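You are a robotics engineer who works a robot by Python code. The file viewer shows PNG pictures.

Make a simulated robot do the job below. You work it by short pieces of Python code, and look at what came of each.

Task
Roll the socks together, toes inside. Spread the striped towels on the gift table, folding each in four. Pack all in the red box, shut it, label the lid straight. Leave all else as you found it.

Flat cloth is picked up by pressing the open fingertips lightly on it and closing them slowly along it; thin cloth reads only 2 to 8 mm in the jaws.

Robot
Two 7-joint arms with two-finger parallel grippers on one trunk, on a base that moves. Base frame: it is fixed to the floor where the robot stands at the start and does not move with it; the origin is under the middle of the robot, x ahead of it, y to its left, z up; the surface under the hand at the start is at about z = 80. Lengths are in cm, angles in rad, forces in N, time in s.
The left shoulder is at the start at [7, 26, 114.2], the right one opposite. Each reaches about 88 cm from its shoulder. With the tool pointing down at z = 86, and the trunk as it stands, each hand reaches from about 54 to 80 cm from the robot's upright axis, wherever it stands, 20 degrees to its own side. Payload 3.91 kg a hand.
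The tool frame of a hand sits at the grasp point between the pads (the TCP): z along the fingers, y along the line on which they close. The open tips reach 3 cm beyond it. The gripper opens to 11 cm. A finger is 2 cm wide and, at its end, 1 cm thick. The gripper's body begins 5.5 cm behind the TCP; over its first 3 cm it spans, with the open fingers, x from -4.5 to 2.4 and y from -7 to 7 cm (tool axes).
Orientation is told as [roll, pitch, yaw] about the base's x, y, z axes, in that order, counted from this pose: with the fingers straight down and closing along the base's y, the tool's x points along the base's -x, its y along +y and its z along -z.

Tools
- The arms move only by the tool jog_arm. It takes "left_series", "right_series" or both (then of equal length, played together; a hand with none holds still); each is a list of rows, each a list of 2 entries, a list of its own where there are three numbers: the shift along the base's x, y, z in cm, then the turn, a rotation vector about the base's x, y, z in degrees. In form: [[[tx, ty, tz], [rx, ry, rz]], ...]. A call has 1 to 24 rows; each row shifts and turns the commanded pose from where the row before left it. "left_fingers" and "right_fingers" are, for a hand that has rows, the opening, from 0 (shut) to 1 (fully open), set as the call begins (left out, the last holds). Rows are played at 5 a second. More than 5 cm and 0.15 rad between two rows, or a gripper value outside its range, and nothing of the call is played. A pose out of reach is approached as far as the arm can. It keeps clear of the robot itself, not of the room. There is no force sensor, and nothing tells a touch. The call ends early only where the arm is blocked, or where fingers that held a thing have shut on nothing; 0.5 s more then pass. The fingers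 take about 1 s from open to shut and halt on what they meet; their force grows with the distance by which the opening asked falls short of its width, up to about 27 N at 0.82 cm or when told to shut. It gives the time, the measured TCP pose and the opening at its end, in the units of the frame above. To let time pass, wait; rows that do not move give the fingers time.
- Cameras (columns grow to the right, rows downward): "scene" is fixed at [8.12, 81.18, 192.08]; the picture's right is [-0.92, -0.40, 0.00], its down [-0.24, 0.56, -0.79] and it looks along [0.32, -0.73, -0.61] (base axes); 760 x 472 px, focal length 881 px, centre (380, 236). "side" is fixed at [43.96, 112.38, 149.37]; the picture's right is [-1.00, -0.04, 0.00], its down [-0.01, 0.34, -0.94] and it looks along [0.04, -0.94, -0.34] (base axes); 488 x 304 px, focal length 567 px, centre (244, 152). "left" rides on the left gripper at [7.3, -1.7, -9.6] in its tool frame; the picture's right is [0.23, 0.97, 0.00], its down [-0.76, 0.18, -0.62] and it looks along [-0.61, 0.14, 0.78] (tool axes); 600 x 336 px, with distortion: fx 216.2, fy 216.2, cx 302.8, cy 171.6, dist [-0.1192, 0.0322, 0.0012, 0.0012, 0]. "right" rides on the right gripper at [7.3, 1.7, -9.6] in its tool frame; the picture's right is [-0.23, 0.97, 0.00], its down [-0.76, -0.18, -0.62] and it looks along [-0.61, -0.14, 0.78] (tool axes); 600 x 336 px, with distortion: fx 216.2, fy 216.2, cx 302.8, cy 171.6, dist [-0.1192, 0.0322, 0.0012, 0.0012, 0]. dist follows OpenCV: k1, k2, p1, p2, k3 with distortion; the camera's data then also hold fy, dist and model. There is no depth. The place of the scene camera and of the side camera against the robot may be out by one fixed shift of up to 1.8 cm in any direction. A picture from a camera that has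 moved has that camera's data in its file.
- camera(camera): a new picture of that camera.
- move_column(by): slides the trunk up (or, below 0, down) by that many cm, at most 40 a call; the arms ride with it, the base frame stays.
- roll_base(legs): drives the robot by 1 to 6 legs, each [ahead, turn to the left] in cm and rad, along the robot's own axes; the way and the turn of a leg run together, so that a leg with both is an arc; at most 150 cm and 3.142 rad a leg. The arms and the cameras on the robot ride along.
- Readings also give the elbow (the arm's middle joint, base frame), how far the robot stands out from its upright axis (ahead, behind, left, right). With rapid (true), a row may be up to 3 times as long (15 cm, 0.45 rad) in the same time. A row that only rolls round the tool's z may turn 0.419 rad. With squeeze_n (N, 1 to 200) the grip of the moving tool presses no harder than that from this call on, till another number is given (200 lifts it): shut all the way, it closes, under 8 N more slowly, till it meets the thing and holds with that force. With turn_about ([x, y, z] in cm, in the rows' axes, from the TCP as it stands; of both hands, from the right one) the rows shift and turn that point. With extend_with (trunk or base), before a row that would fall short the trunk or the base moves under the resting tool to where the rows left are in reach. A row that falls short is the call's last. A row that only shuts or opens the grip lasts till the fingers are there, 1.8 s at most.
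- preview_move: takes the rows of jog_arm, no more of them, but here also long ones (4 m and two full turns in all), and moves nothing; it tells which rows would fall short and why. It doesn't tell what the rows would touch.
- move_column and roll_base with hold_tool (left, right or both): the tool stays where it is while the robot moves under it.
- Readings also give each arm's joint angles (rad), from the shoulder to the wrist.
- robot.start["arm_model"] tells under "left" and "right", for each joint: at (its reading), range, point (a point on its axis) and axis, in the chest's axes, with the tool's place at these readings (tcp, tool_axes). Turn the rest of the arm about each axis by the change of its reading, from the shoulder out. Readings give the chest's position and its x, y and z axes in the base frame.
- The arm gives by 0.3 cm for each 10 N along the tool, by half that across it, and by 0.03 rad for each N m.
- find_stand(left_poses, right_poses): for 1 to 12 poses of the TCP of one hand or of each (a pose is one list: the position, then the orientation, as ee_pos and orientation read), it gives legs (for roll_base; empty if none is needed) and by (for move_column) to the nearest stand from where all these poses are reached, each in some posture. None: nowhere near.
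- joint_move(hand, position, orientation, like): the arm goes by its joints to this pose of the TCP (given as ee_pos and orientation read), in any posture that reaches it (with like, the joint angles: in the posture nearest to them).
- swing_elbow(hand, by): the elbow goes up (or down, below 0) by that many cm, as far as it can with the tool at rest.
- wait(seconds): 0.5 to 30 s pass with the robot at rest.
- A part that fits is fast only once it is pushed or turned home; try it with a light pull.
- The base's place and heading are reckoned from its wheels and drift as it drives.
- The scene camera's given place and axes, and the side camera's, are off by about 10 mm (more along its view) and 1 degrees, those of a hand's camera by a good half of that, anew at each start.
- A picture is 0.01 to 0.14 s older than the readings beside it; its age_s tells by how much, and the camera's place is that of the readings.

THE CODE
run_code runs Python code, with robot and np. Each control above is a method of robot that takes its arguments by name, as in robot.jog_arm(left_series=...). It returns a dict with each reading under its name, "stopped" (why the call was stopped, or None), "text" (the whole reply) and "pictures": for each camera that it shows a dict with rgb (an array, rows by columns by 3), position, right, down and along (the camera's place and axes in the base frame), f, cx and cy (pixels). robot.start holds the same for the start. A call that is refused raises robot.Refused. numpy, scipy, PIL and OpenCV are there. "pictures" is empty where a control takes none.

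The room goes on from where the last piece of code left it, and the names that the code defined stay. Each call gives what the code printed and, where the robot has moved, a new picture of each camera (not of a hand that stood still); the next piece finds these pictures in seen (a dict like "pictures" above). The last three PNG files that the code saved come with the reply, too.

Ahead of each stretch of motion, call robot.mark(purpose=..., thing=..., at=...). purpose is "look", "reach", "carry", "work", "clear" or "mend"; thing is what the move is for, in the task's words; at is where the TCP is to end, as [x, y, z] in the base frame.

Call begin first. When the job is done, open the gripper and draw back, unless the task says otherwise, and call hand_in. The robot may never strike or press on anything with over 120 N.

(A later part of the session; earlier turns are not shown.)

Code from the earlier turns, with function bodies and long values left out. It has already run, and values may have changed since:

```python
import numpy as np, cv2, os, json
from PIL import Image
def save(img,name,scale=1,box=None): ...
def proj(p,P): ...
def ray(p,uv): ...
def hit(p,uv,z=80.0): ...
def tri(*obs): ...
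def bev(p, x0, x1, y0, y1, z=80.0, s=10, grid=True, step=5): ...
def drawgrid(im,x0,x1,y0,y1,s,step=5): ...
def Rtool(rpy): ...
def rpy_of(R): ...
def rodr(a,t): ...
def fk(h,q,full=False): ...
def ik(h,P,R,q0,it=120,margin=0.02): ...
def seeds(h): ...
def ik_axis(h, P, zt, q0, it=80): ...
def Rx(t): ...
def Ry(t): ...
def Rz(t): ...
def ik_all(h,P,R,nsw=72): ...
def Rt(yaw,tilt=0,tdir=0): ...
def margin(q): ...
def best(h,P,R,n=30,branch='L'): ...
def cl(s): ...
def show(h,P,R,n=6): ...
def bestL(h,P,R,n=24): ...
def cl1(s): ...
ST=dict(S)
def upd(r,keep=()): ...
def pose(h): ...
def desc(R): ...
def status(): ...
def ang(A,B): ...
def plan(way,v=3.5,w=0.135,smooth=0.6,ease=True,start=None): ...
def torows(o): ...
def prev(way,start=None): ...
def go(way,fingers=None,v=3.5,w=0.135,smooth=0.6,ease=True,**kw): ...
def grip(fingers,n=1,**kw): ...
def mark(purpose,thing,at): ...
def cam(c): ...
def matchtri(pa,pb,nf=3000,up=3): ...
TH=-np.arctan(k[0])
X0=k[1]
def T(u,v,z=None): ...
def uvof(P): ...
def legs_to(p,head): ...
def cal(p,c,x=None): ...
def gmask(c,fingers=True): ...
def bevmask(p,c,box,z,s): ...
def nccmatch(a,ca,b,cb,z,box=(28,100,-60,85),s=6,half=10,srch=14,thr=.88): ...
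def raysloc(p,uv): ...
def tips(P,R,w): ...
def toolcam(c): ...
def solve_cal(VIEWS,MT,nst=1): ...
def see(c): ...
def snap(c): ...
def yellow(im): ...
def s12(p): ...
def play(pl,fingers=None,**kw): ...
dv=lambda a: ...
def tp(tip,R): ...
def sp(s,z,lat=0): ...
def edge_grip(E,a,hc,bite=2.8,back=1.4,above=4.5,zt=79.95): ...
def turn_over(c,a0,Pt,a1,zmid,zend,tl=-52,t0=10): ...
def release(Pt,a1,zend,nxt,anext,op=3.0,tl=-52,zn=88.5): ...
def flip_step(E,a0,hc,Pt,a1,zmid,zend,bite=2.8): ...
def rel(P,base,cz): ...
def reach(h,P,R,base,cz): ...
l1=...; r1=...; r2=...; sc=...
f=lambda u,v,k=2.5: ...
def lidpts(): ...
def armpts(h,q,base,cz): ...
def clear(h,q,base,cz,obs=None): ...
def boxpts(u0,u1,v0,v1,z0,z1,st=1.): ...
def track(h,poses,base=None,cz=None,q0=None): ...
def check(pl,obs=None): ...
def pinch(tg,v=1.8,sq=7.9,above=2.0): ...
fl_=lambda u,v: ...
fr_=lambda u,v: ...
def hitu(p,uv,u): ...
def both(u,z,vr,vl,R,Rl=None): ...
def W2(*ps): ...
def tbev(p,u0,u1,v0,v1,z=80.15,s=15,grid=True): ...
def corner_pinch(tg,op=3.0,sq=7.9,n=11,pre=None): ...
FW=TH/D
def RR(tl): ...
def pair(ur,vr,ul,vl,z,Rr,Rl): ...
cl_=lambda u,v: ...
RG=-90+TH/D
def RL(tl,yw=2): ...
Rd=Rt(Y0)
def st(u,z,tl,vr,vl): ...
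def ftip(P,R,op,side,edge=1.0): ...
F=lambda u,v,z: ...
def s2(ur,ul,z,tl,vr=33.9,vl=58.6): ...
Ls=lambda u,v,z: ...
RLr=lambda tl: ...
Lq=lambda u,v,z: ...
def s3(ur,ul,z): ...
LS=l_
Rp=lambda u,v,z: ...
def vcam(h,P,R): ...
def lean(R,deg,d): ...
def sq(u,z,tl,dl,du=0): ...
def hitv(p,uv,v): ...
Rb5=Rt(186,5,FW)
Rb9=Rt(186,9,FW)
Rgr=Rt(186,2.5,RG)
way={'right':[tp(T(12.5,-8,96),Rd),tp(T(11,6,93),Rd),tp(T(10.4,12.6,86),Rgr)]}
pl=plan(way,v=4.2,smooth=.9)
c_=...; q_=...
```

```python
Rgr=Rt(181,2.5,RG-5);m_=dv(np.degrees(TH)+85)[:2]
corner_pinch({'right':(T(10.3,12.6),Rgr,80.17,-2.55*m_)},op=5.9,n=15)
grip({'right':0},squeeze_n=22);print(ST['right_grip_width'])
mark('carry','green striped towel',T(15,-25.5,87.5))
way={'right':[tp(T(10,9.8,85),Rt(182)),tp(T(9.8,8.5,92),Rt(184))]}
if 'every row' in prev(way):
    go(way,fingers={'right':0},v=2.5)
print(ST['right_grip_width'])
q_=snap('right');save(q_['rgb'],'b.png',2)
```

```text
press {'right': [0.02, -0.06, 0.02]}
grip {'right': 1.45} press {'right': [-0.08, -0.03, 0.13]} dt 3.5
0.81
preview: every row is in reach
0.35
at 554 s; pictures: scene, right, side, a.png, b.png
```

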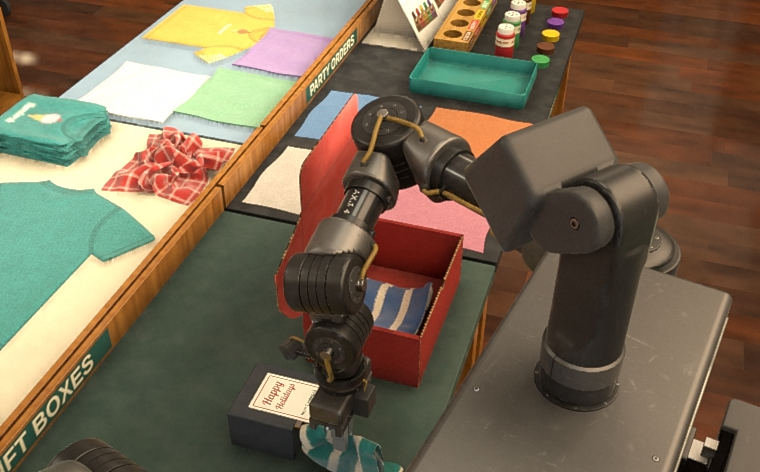

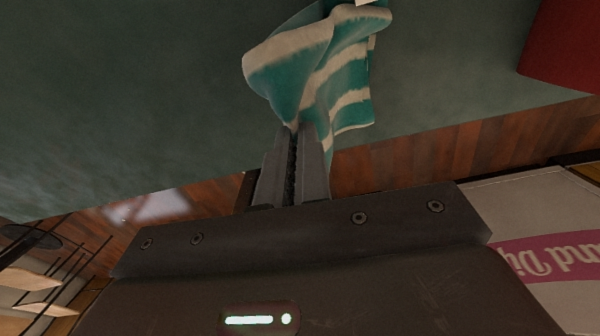

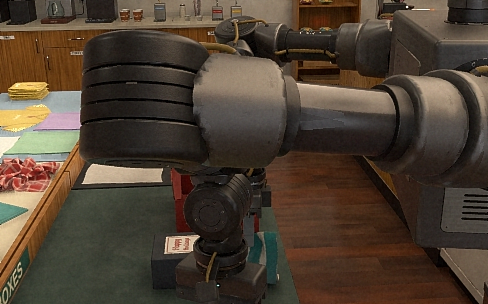

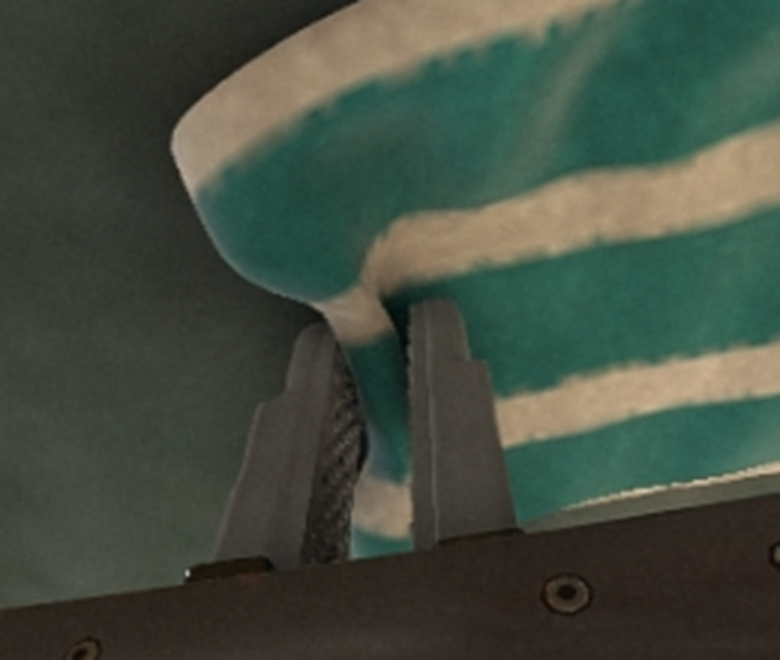

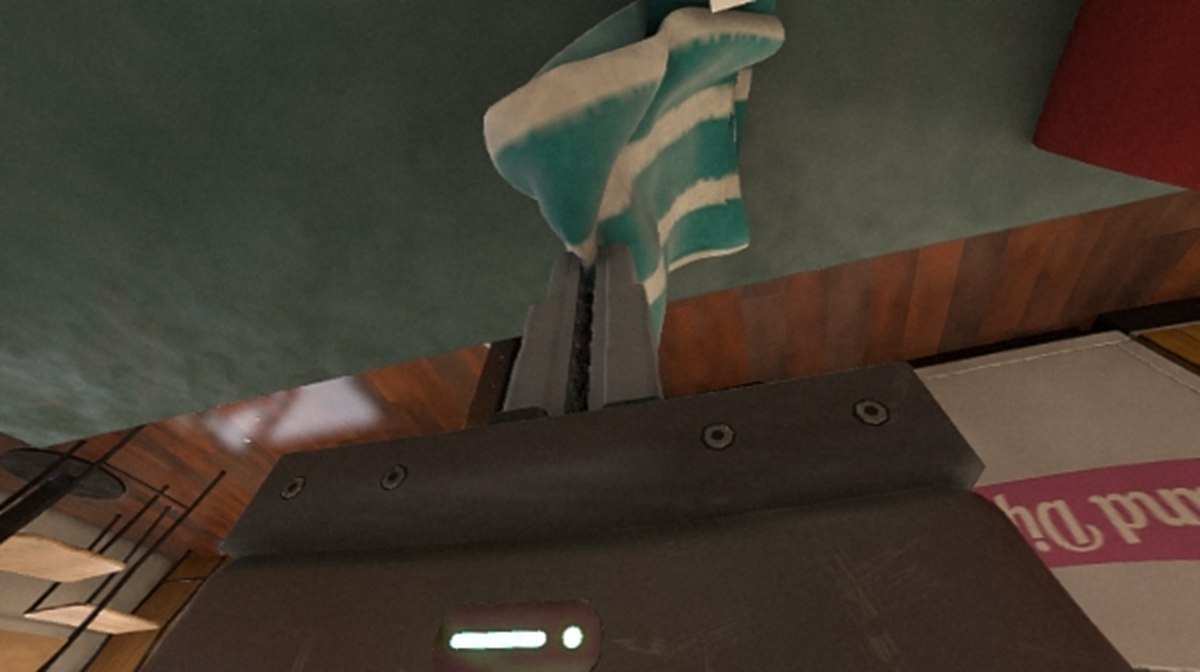

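```python
c_=snap('scene');s_=snap('side');save(q_['rgb'],'a.png',6,(225,0,405,170));save(c_['rgb'],'b.png',8,(280,400,420,472));save(s_['rgb'],'c.png',10,(220,210,300,304))
```

```text
at 554 s; pictures: a.png, b.png, c.png
```

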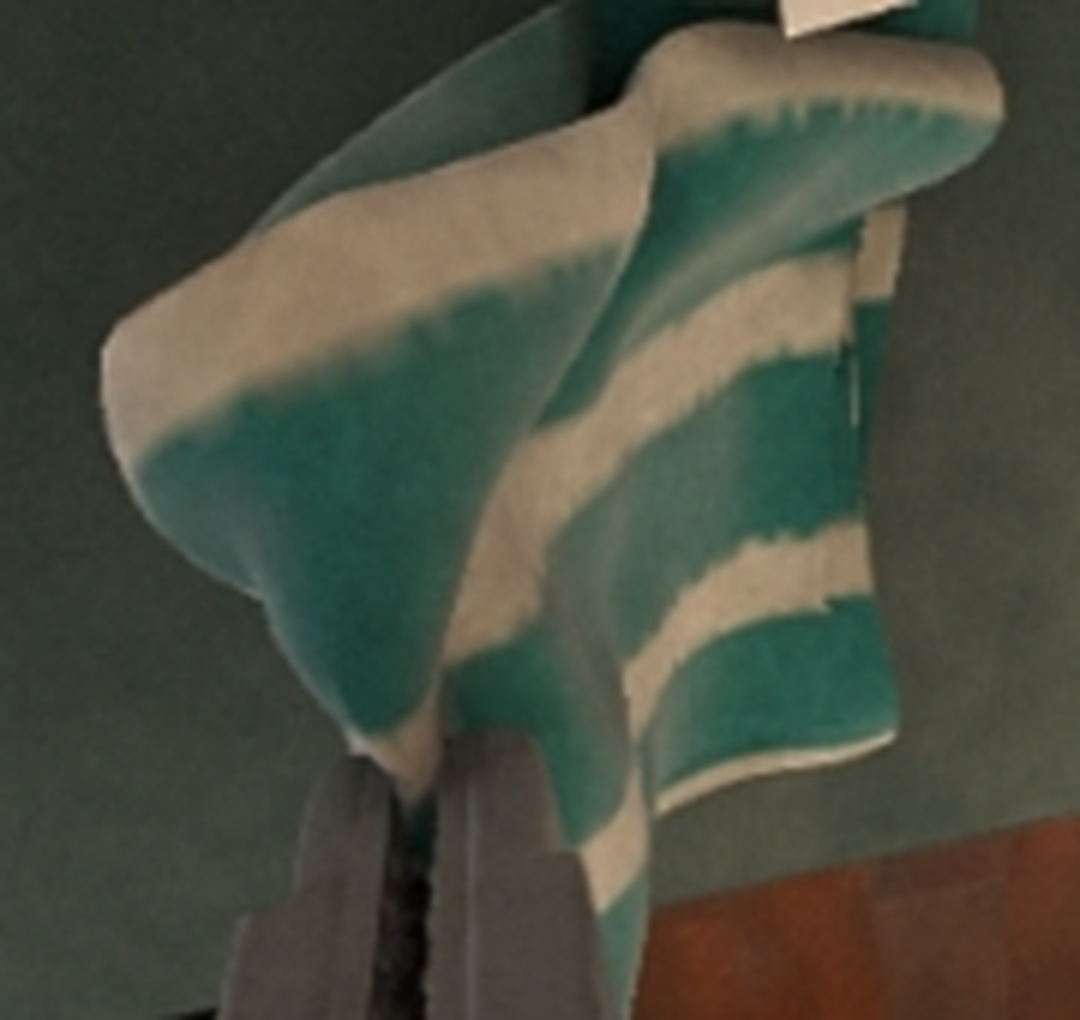

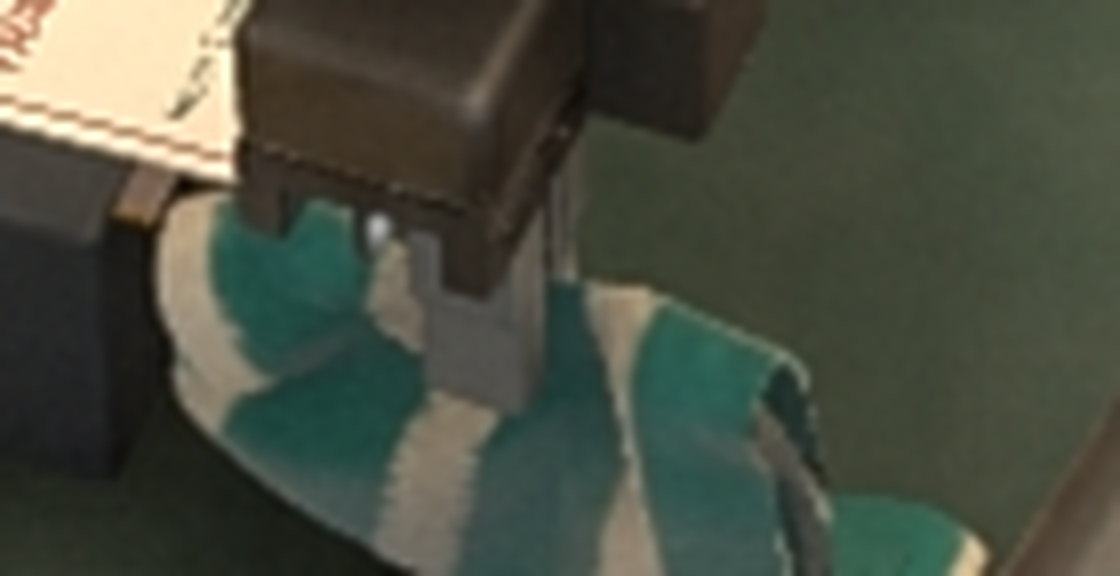

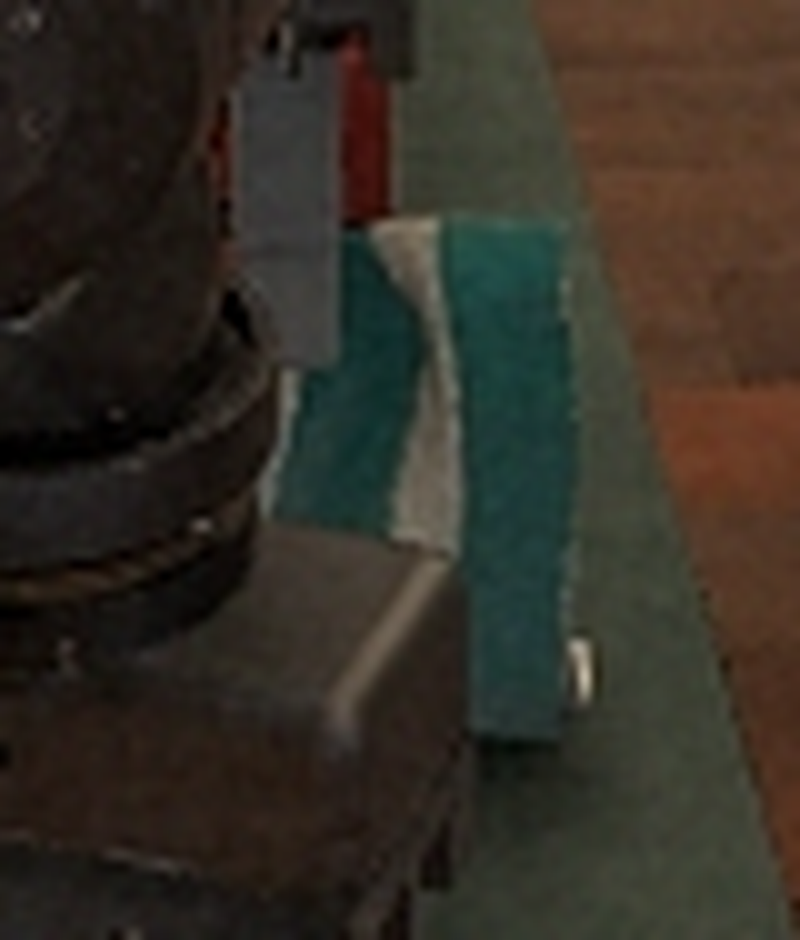

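```python
way={'right':[tp(T(10.3,8,101),Rd),tp(T(12,2,109.5),Rd),tp(T(13.5,-14,110.5),Rd),tp(T(14,-25,110),Rd),tp(T(14.3,-34,105.5),Rd)]}
pl=plan(way,v=[3,3.5,4.2,4.2,3.5],smooth=.9);check(pl)
if 'every row' in prev(way):
    play(pl,{'right':0});status()
    q_=snap('right');c_=snap('scene');save(q_['rgb'],'a.png',2);save(c_['rgb'],'c.png',7,(340,160,470,310))
```

```text
right rows 17 hand clearance 1.5 arm axis clearance 11.7 ik ok True
preview: every row is in reach
t 557.5 stopped None base [8.92, 29.57, -0.078] chest [8.73, 29.99, 130.21]
  left [48.38, 48.99, 100.43] yaw/tilt/dir [-109.5, 0.1, 71.0] grip 2.2 q [1.83, 0.53, -2.1, 2.34, -1.13, -0.11, 1.47]
  right [54.9, -32.41, 108.49] yaw/tilt/dir [-174.3, 0.3, 159.0] grip 0.35 q [2.1, 1.0, -2.38, 1.32, -1.3, 0.36, -1.5]
at 558 s; pictures: scene, right, side, a.png, c.png
```

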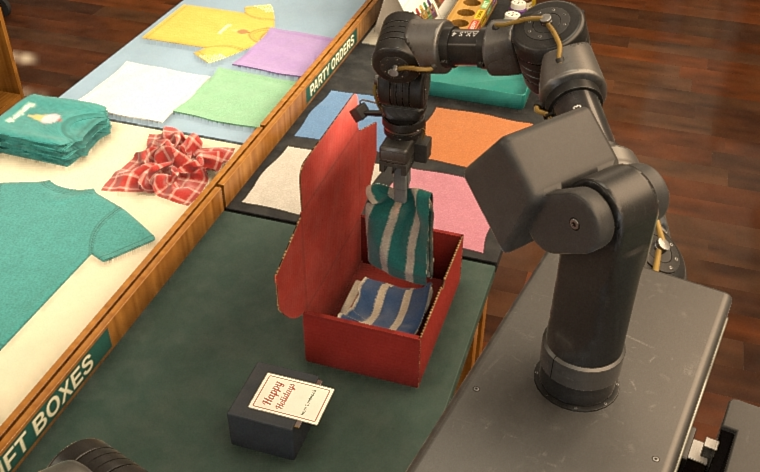

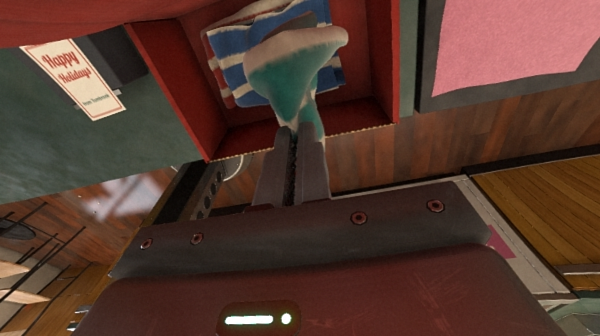

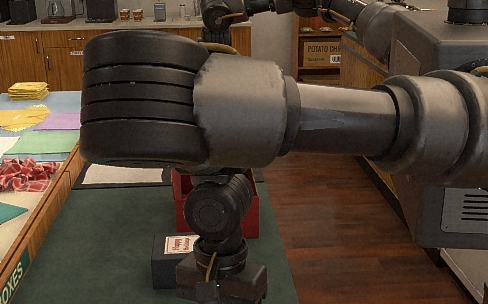

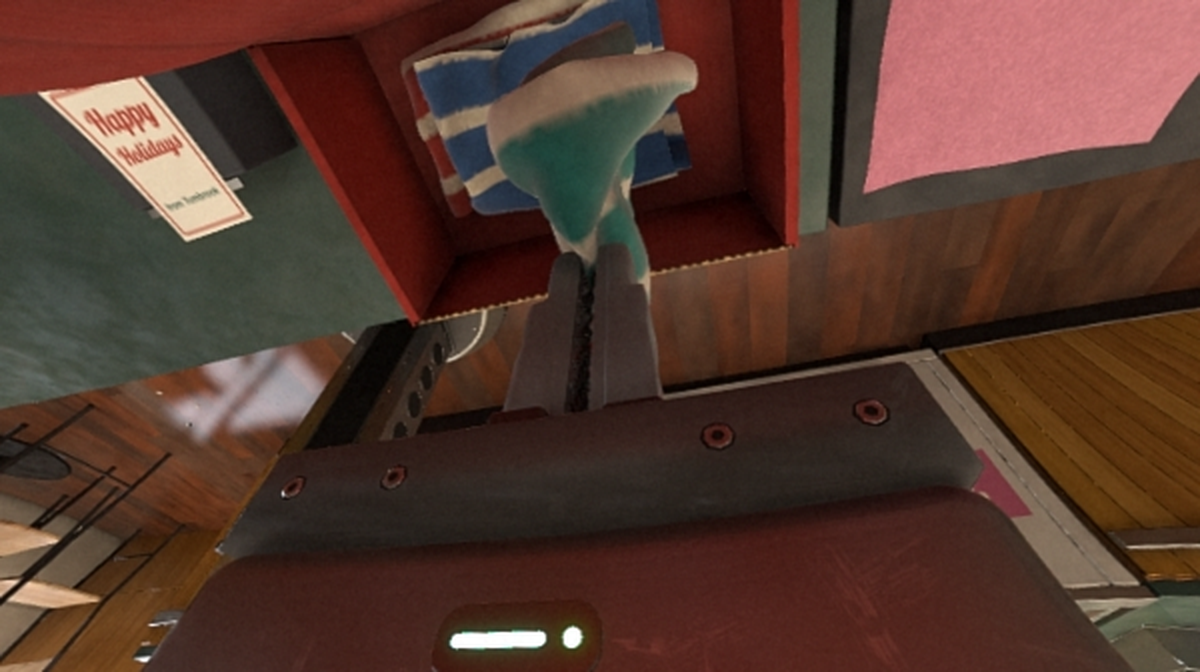

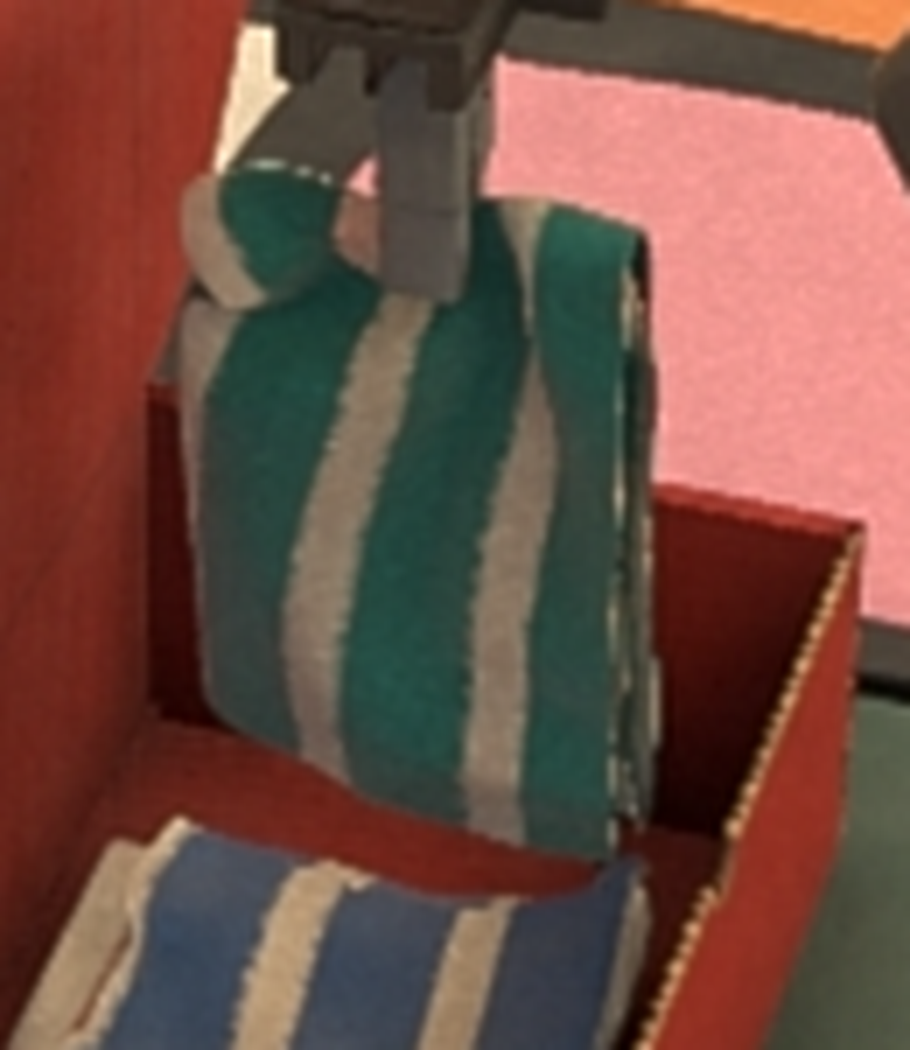

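```python
way={'right':[tp(T(15.2,-41.3,102),Rb5),tp(T(15.5,-39.8,99),Rb5),tp(T(15.5,-32,91),Rb5),tp(T(15.4,-25.2,84.9),Rb5)]}
pl=plan(way,v=[2.8,2.2,2.6,2.2],smooth=.7);check(pl)
play(pl,{'right':0});status()
q_=snap('right');c_=snap('scene');save(q_['rgb'],'a.png',2);save(tbev(q_,0,30,-50,-10,82.5,22),'b.png',1);save(c_['rgb'],'c.png',6,(300,240,470,370))
```

```text
right rows 14 hand clearance 0.3 arm axis clearance 5.5 ik ok True
t 562.5 stopped None base [8.92, 29.57, -0.078] chest [8.72, 29.96, 130.18]
  left [48.38, 48.98, 100.43] yaw/tilt/dir [-109.5, 0.2, 71.0] grip 2.2 q [1.83, 0.53, -2.1, 2.34, -1.13, -0.11, 1.47]
  right [54.75, -23.57, 87.84] yaw/tilt/dir [-174.3, 5.1, 4.0] grip 0.35 q [1.49, 1.02, -2.07, 1.5, -0.92, -0.03, -1.26]
at 563 s; pictures: scene, right, side, a.png, b.png, c.png
```

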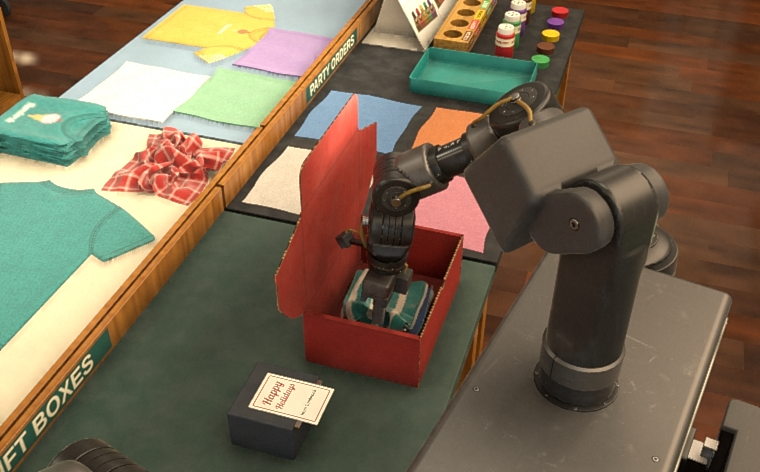

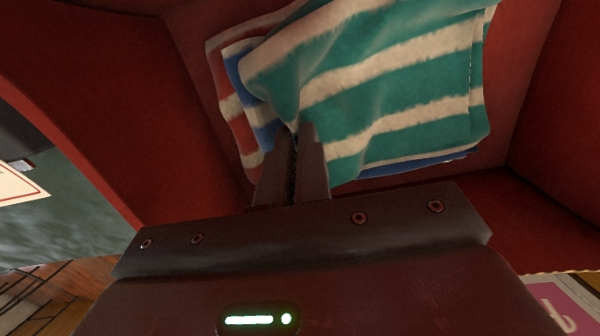

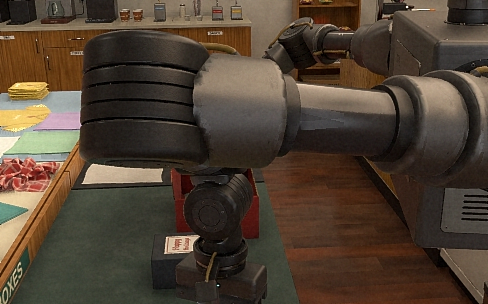

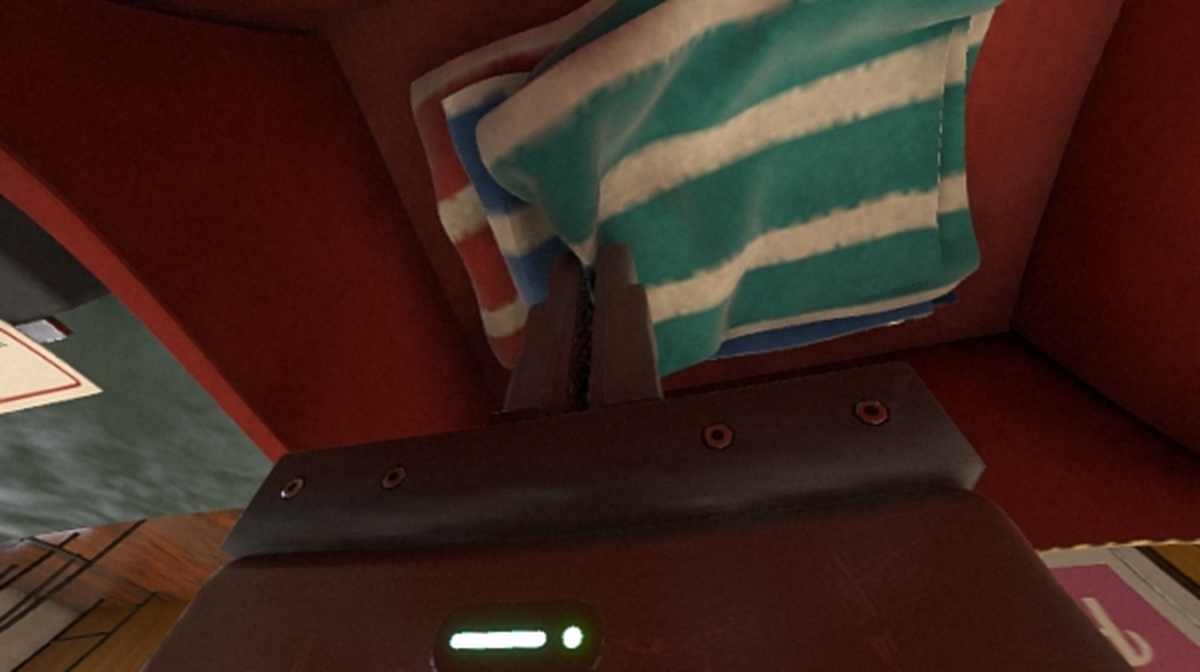

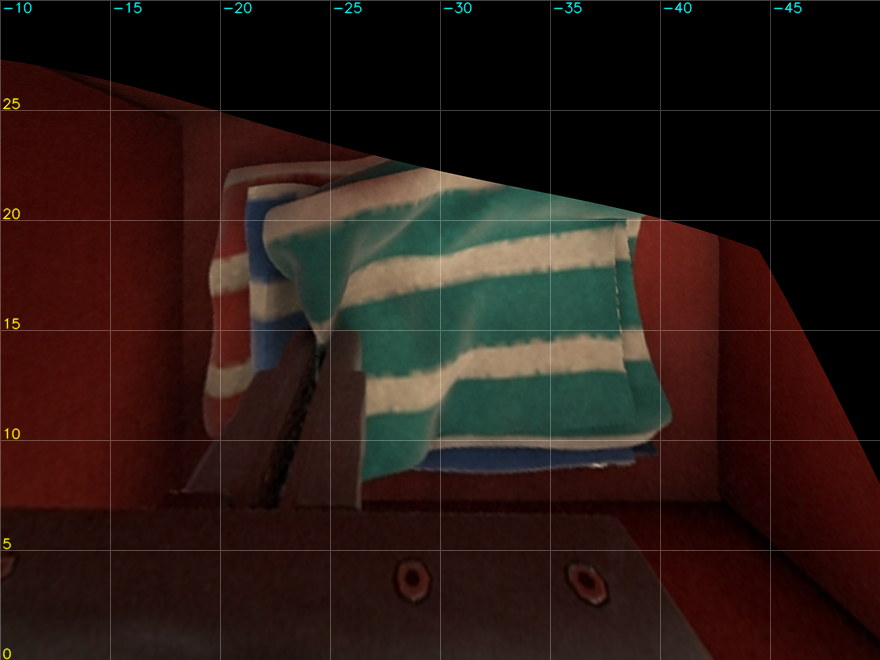

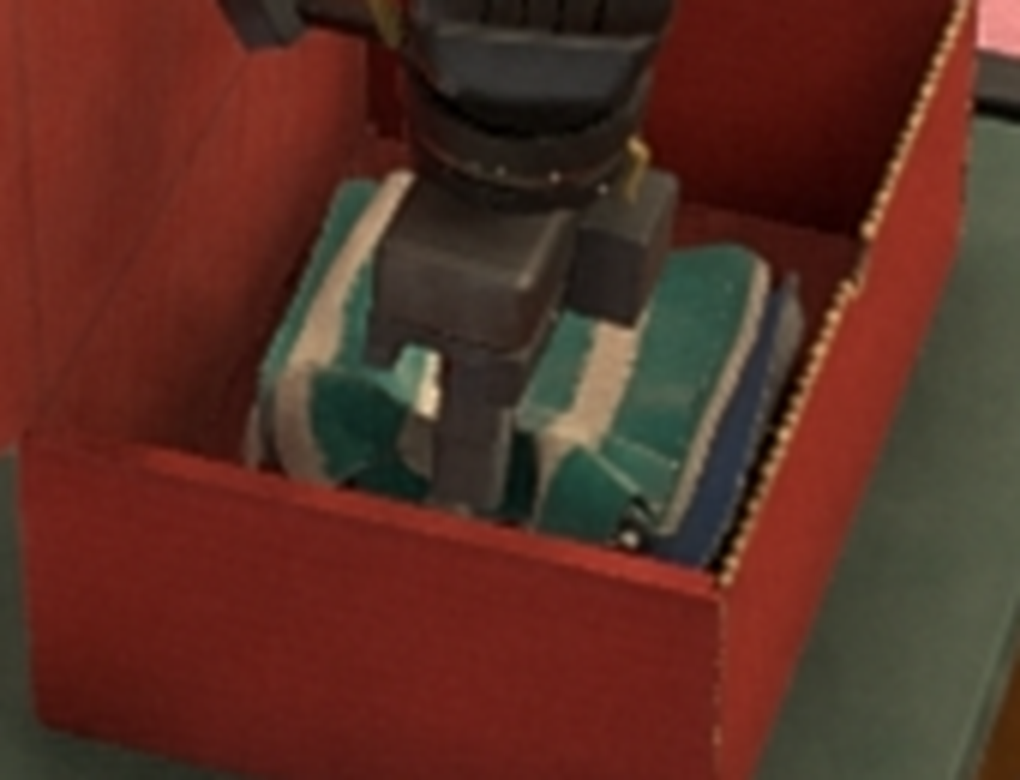

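```python
mark('clear','green striped towel',T(13,-20,100))
grip({'right':2.8},n=1)
way={'right':[tp(T(15.4,-23.6,84.8),Rb5),tp(T(15.4,-21.2,85.0),Rb5),tp(T(15,-21.2,89),Rb5),tp(T(13,-20,97),Rd)],
     'left':[tp(T(16.8,50,96.5),Rt(240)),tp(T(17.5,54,95),Rt(226)),tp(T(18.2,59,93),Rt(210)),tp(T(19,65,89.5),Rt(186))]}
pl=plan(way,v=[1.1,1.2,2.5,3.5],w=.145,smooth=.4);check(pl)
if 'every row' in prev(way):
    play(pl,{'right':2.4,'left':11},squeeze_n=200);status()
    q_=snap('right');c_=snap('scene');p=snap('left');save(tbev(q_,0,30,-50,-10,83,22),'a.png',1);save(c_['rgb'],'b.png',6,(300,240,470,370));save(np.hstack([tbev(p,5,35,50,80,82,22),tbev(p,5,35,50,80,83.5,22)]),'c.png',1)
```

```text
right rows 13 hand clearance 0.6 arm axis clearance 5.4 ik ok True
left rows 13 hand clearance 40.9 arm axis clearance 48.8 ik ok True
preview: every row is in reach
t 566.5 stopped None base [8.92, 29.57, -0.078] chest [8.73, 29.98, 129.97]
  left [49.33, 66.69, 92.52] yaw/tilt/dir [-174.0, 0.2, 40.0] grip 10.99 q [1.64, 1.07, -2.14, 2.14, -1.11, -0.24, -0.38]
  right [52.11, -18.56, 99.95] yaw/tilt/dir [-174.1, 0.3, -106.0] grip 2.35 q [1.78, 1.05, -2.02, 1.81, -1.29, 0.04, -1.0]
at 567 s; pictures: scene, right, left, side, a.png, b.png, c.png
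```

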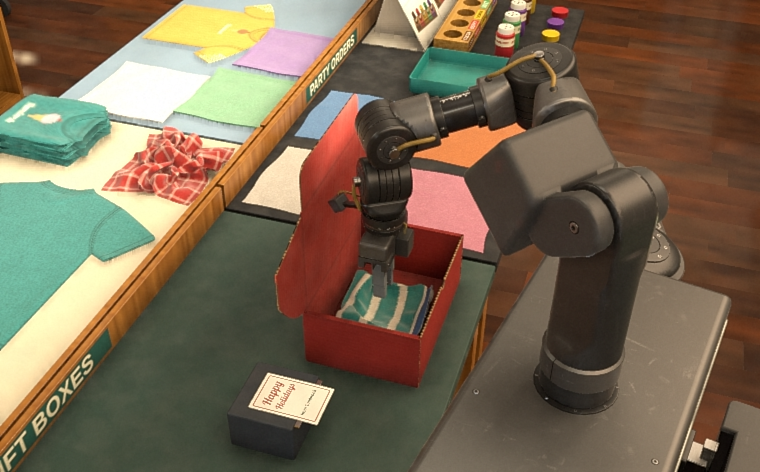

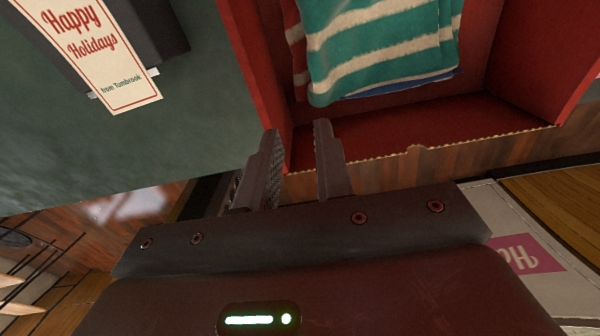

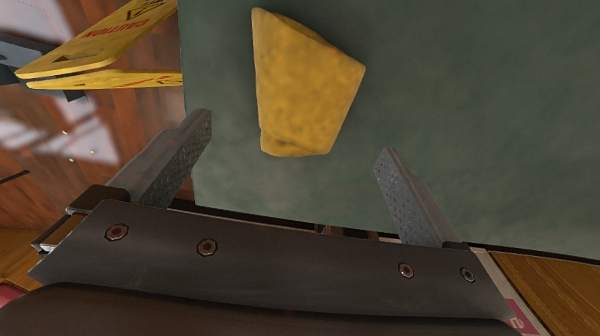

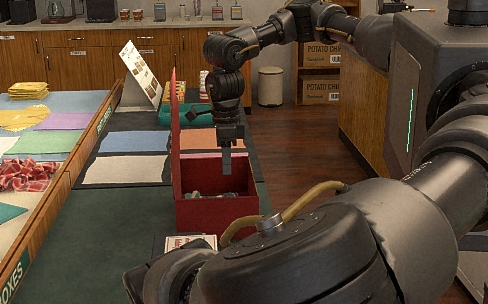

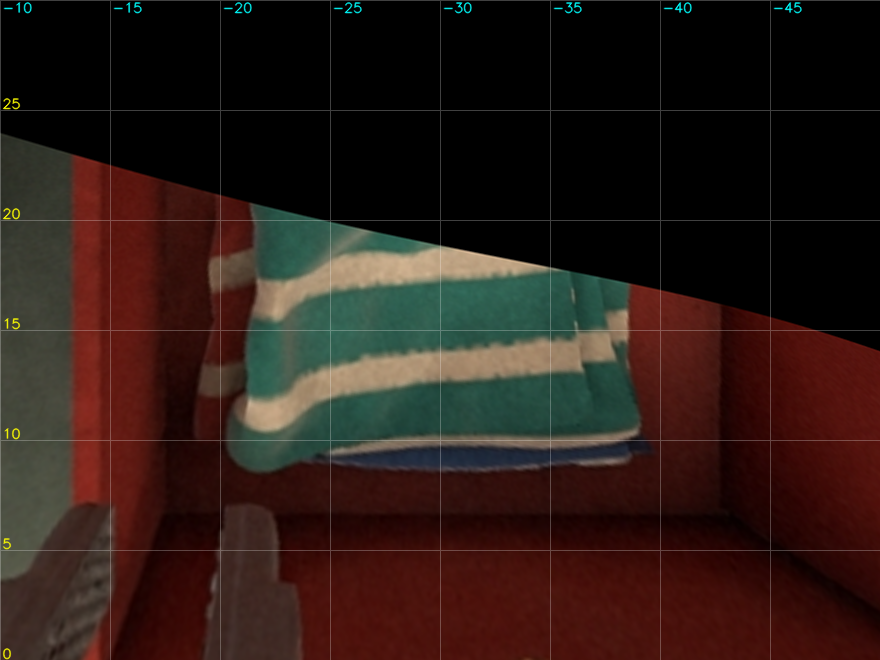

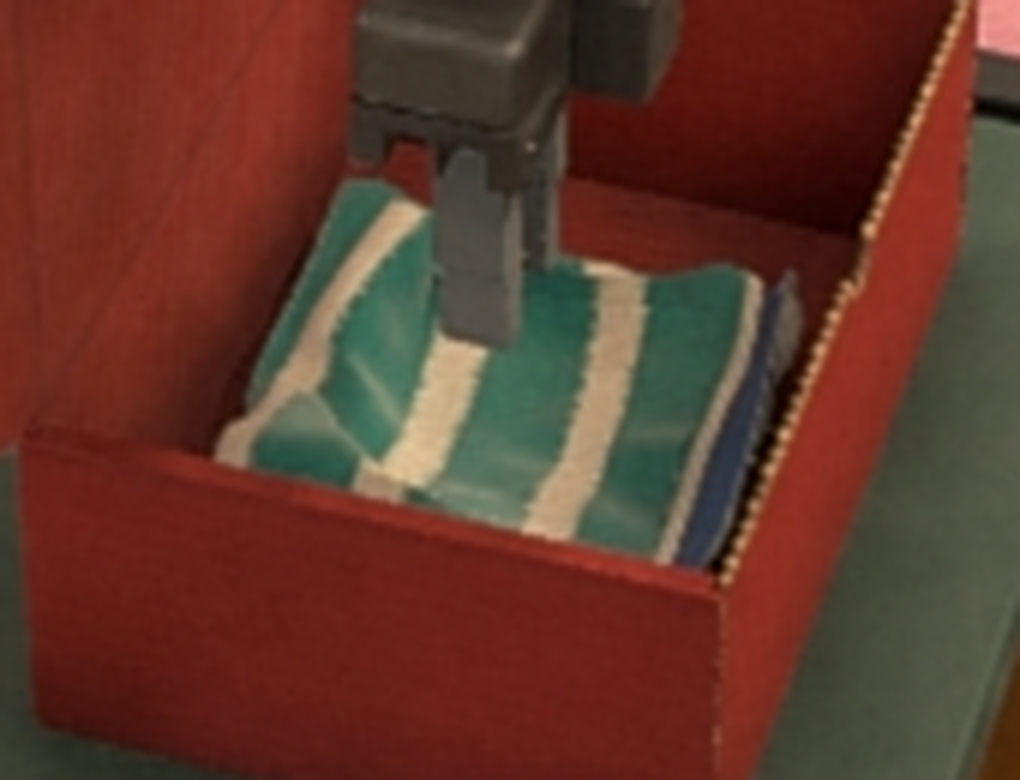

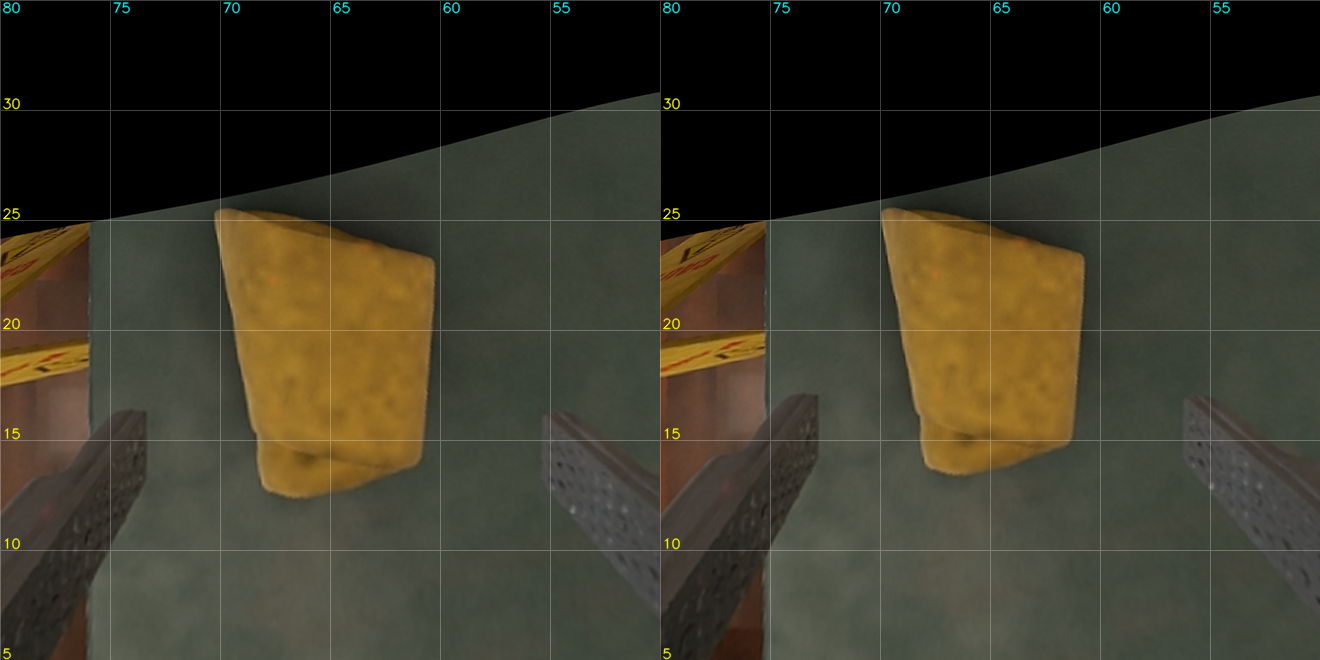

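```python
def crop_at(pic,Pw,hw,hh,sc_):
    x,y=np.ravel(proj(pic,Pw))[:2];im=Image.fromarray(pic['rgb']).crop((int(x-hw),int(y-hh),int(x+hw),int(y+hh)));return np.array(im.resize((2*hw*sc_,2*hh*sc_),Image.LANCZOS))
print(uvof(LS['position']))
save(crop_at(LS,T(19,65,82),70,70,6),'a.png')
ims_=[]
for nm in ('l0','l1','r0','r1','l2','r2'):
    pc=globals()[nm];print(nm,uvof(pc['position']).round(1),np.round(proj(pc,T(25.5,-31,105))));ims_.append(pc['rgb'])
save(np.vstack([np.hstack(ims_[0:2]),np.hstack(ims_[2:4]),np.hstack(ims_[4:6])]),'b.png')
save(sc['rgb'],'c.png',3,(250,80,500,400))
```

```text
[ 25.82988995  66.27647981 106.97270516]
l0 [ -0.1  -9.4 113.1] [ 75. 293.]
l1 [ -0.1  -9.4 131.1] [158. 182.]
r0 [ -6.5 -46.1 114.3] [517. 291.]
r1 [ -6.4 -46.1 132.2] [445. 187.]
l2 [ 17.    1.9 126. ] [ 2626. -1201.]
r2 [  1.3 -35.3 120.1] [-591. -263.]
at 567 s; pictures: a.png, b.png, c.png
```

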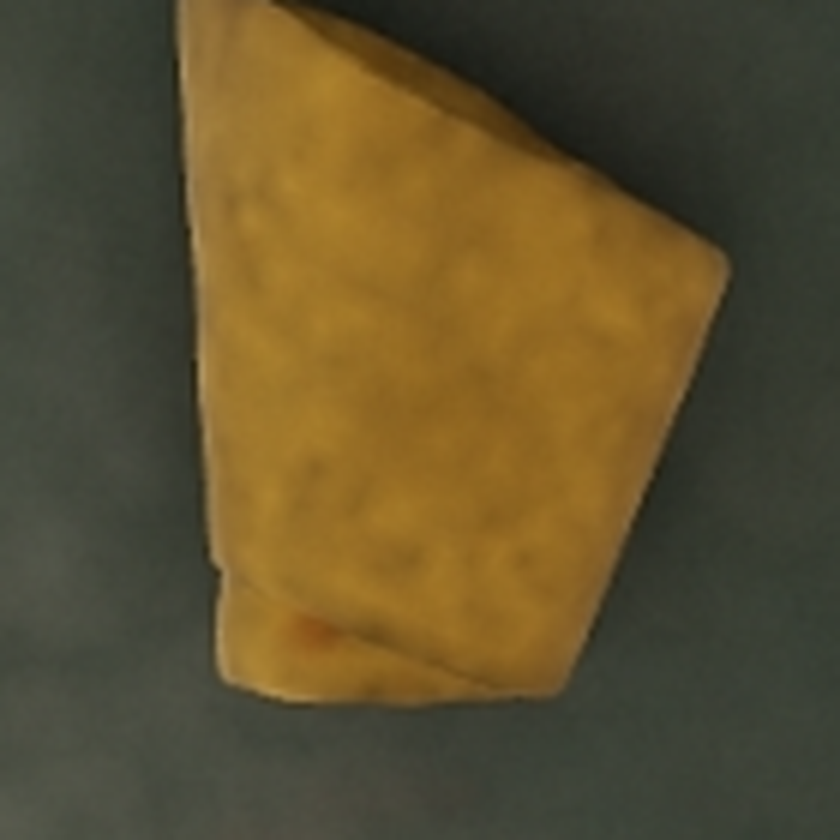

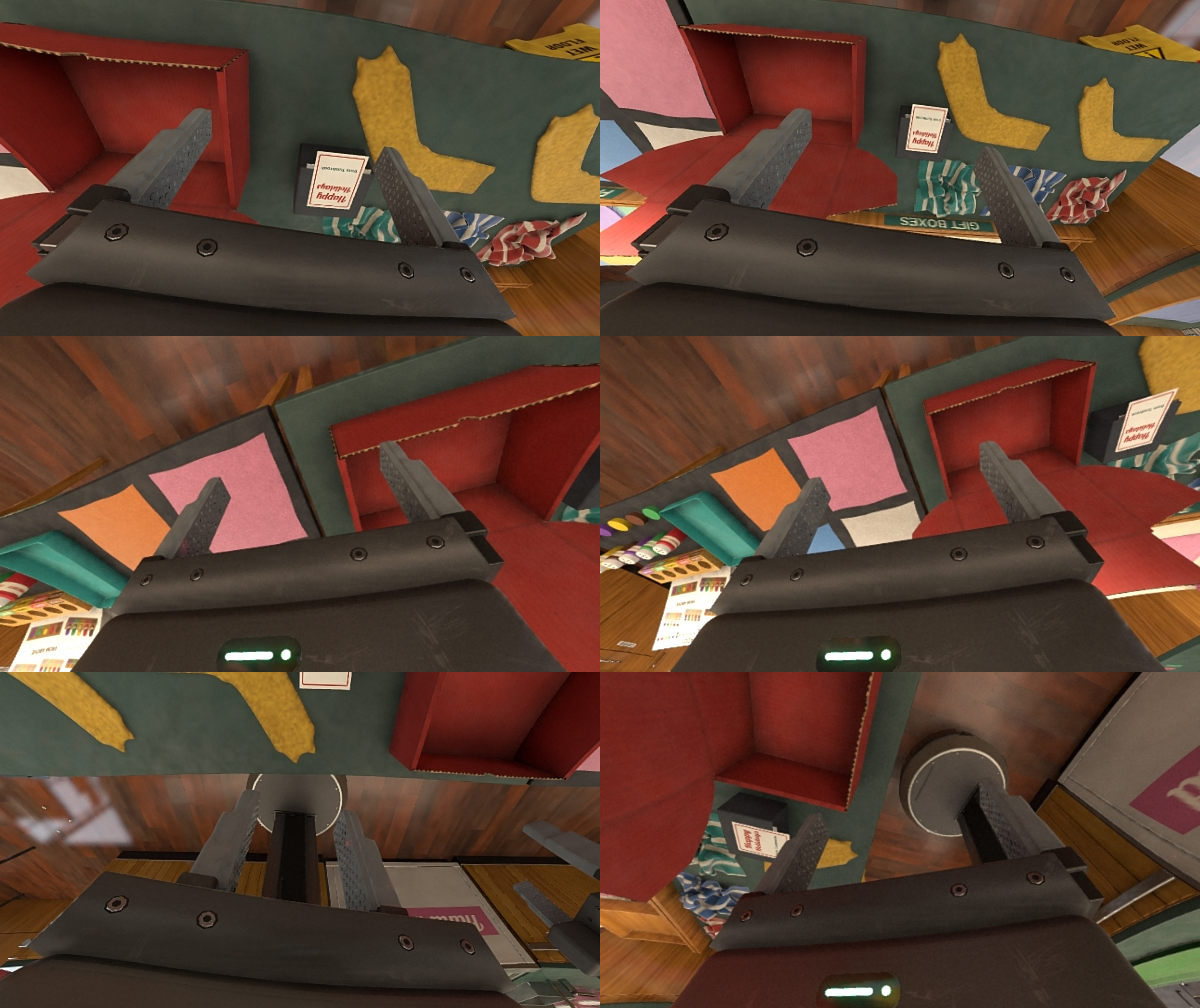

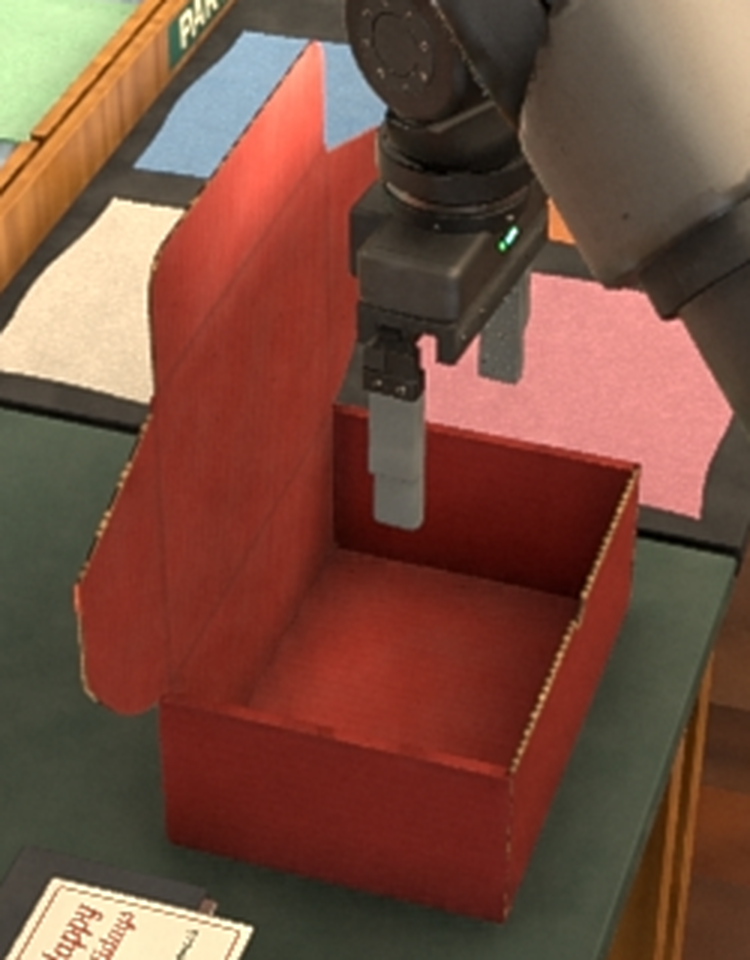

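```python
from PIL import ImageDraw
def planeview(pic,fn,a0,a1,b0,b1,s=14,step=5):
    "fn(a,b)->base xyz arrays; a runs left to right from a0 to a1, b top to bottom from b0 to b1"
    na=int(abs(a1-a0)*s);nb=int(abs(b1-b0)*s);A_,B_=np.meshgrid(np.linspace(a0,a1,na),np.linspace(b0,b1,nb))
    Pw=fn(A_.ravel(),B_.ravel());uv=np.asarray(proj(pic,Pw)).reshape(nb,na,-1).astype(np.float32)
    d=Pw-pic['position'];zc=d@pic['along'];ok=((zc>0)&(np.linalg.norm(d,axis=1)<2.4*zc)).reshape(nb,na)
    im=cv2.remap(np.ascontiguousarray(pic['rgb']),uv[...,0],uv[...,1],cv2.INTER_CUBIC);im[~ok]=0
    im=Image.fromarray(im);dr=ImageDraw.Draw(im,'RGBA')
    for a in np.arange(np.ceil(min(a0,a1)/step)*step,max(a0,a1),step):
        x=(a-a0)/(a1-a0)*(na-1);dr.line([x,0,x,nb],fill=(255,255,255,70));dr.text((x+2,2),'%g'%a,fill=(0,255,255))
    for b in np.arange(np.ceil(min(b0,b1)/step)*step,max(b0,b1),step):
        y=(b-b0)/(b1-b0)*(nb-1);dr.line([0,y,na,y],fill=(255,255,255,70));dr.text((2,y+1),'%g'%b,fill=(255,255,0))
    return np.array(im)
def Tn(u,v,z):
    u,v,z=np.broadcast_arrays(np.asarray(u,float),np.asarray(v,float),np.asarray(z,float))
    return np.stack([X0+u*np.cos(TH)-v*np.sin(TH),u*np.sin(TH)+v*np.cos(TH),z],-1)
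lidv=lambda pic,u0=25.4:planeview(pic,lambda a,b:Tn(u0,a,b),-3,-59,125,85,12)
save(np.vstack([np.hstack([lidv(l1),lidv(r1)]),np.hstack([lidv(r2),lidv(c_)])]),'a.png')
```

```text
at 567 s; pictures: a.png
```

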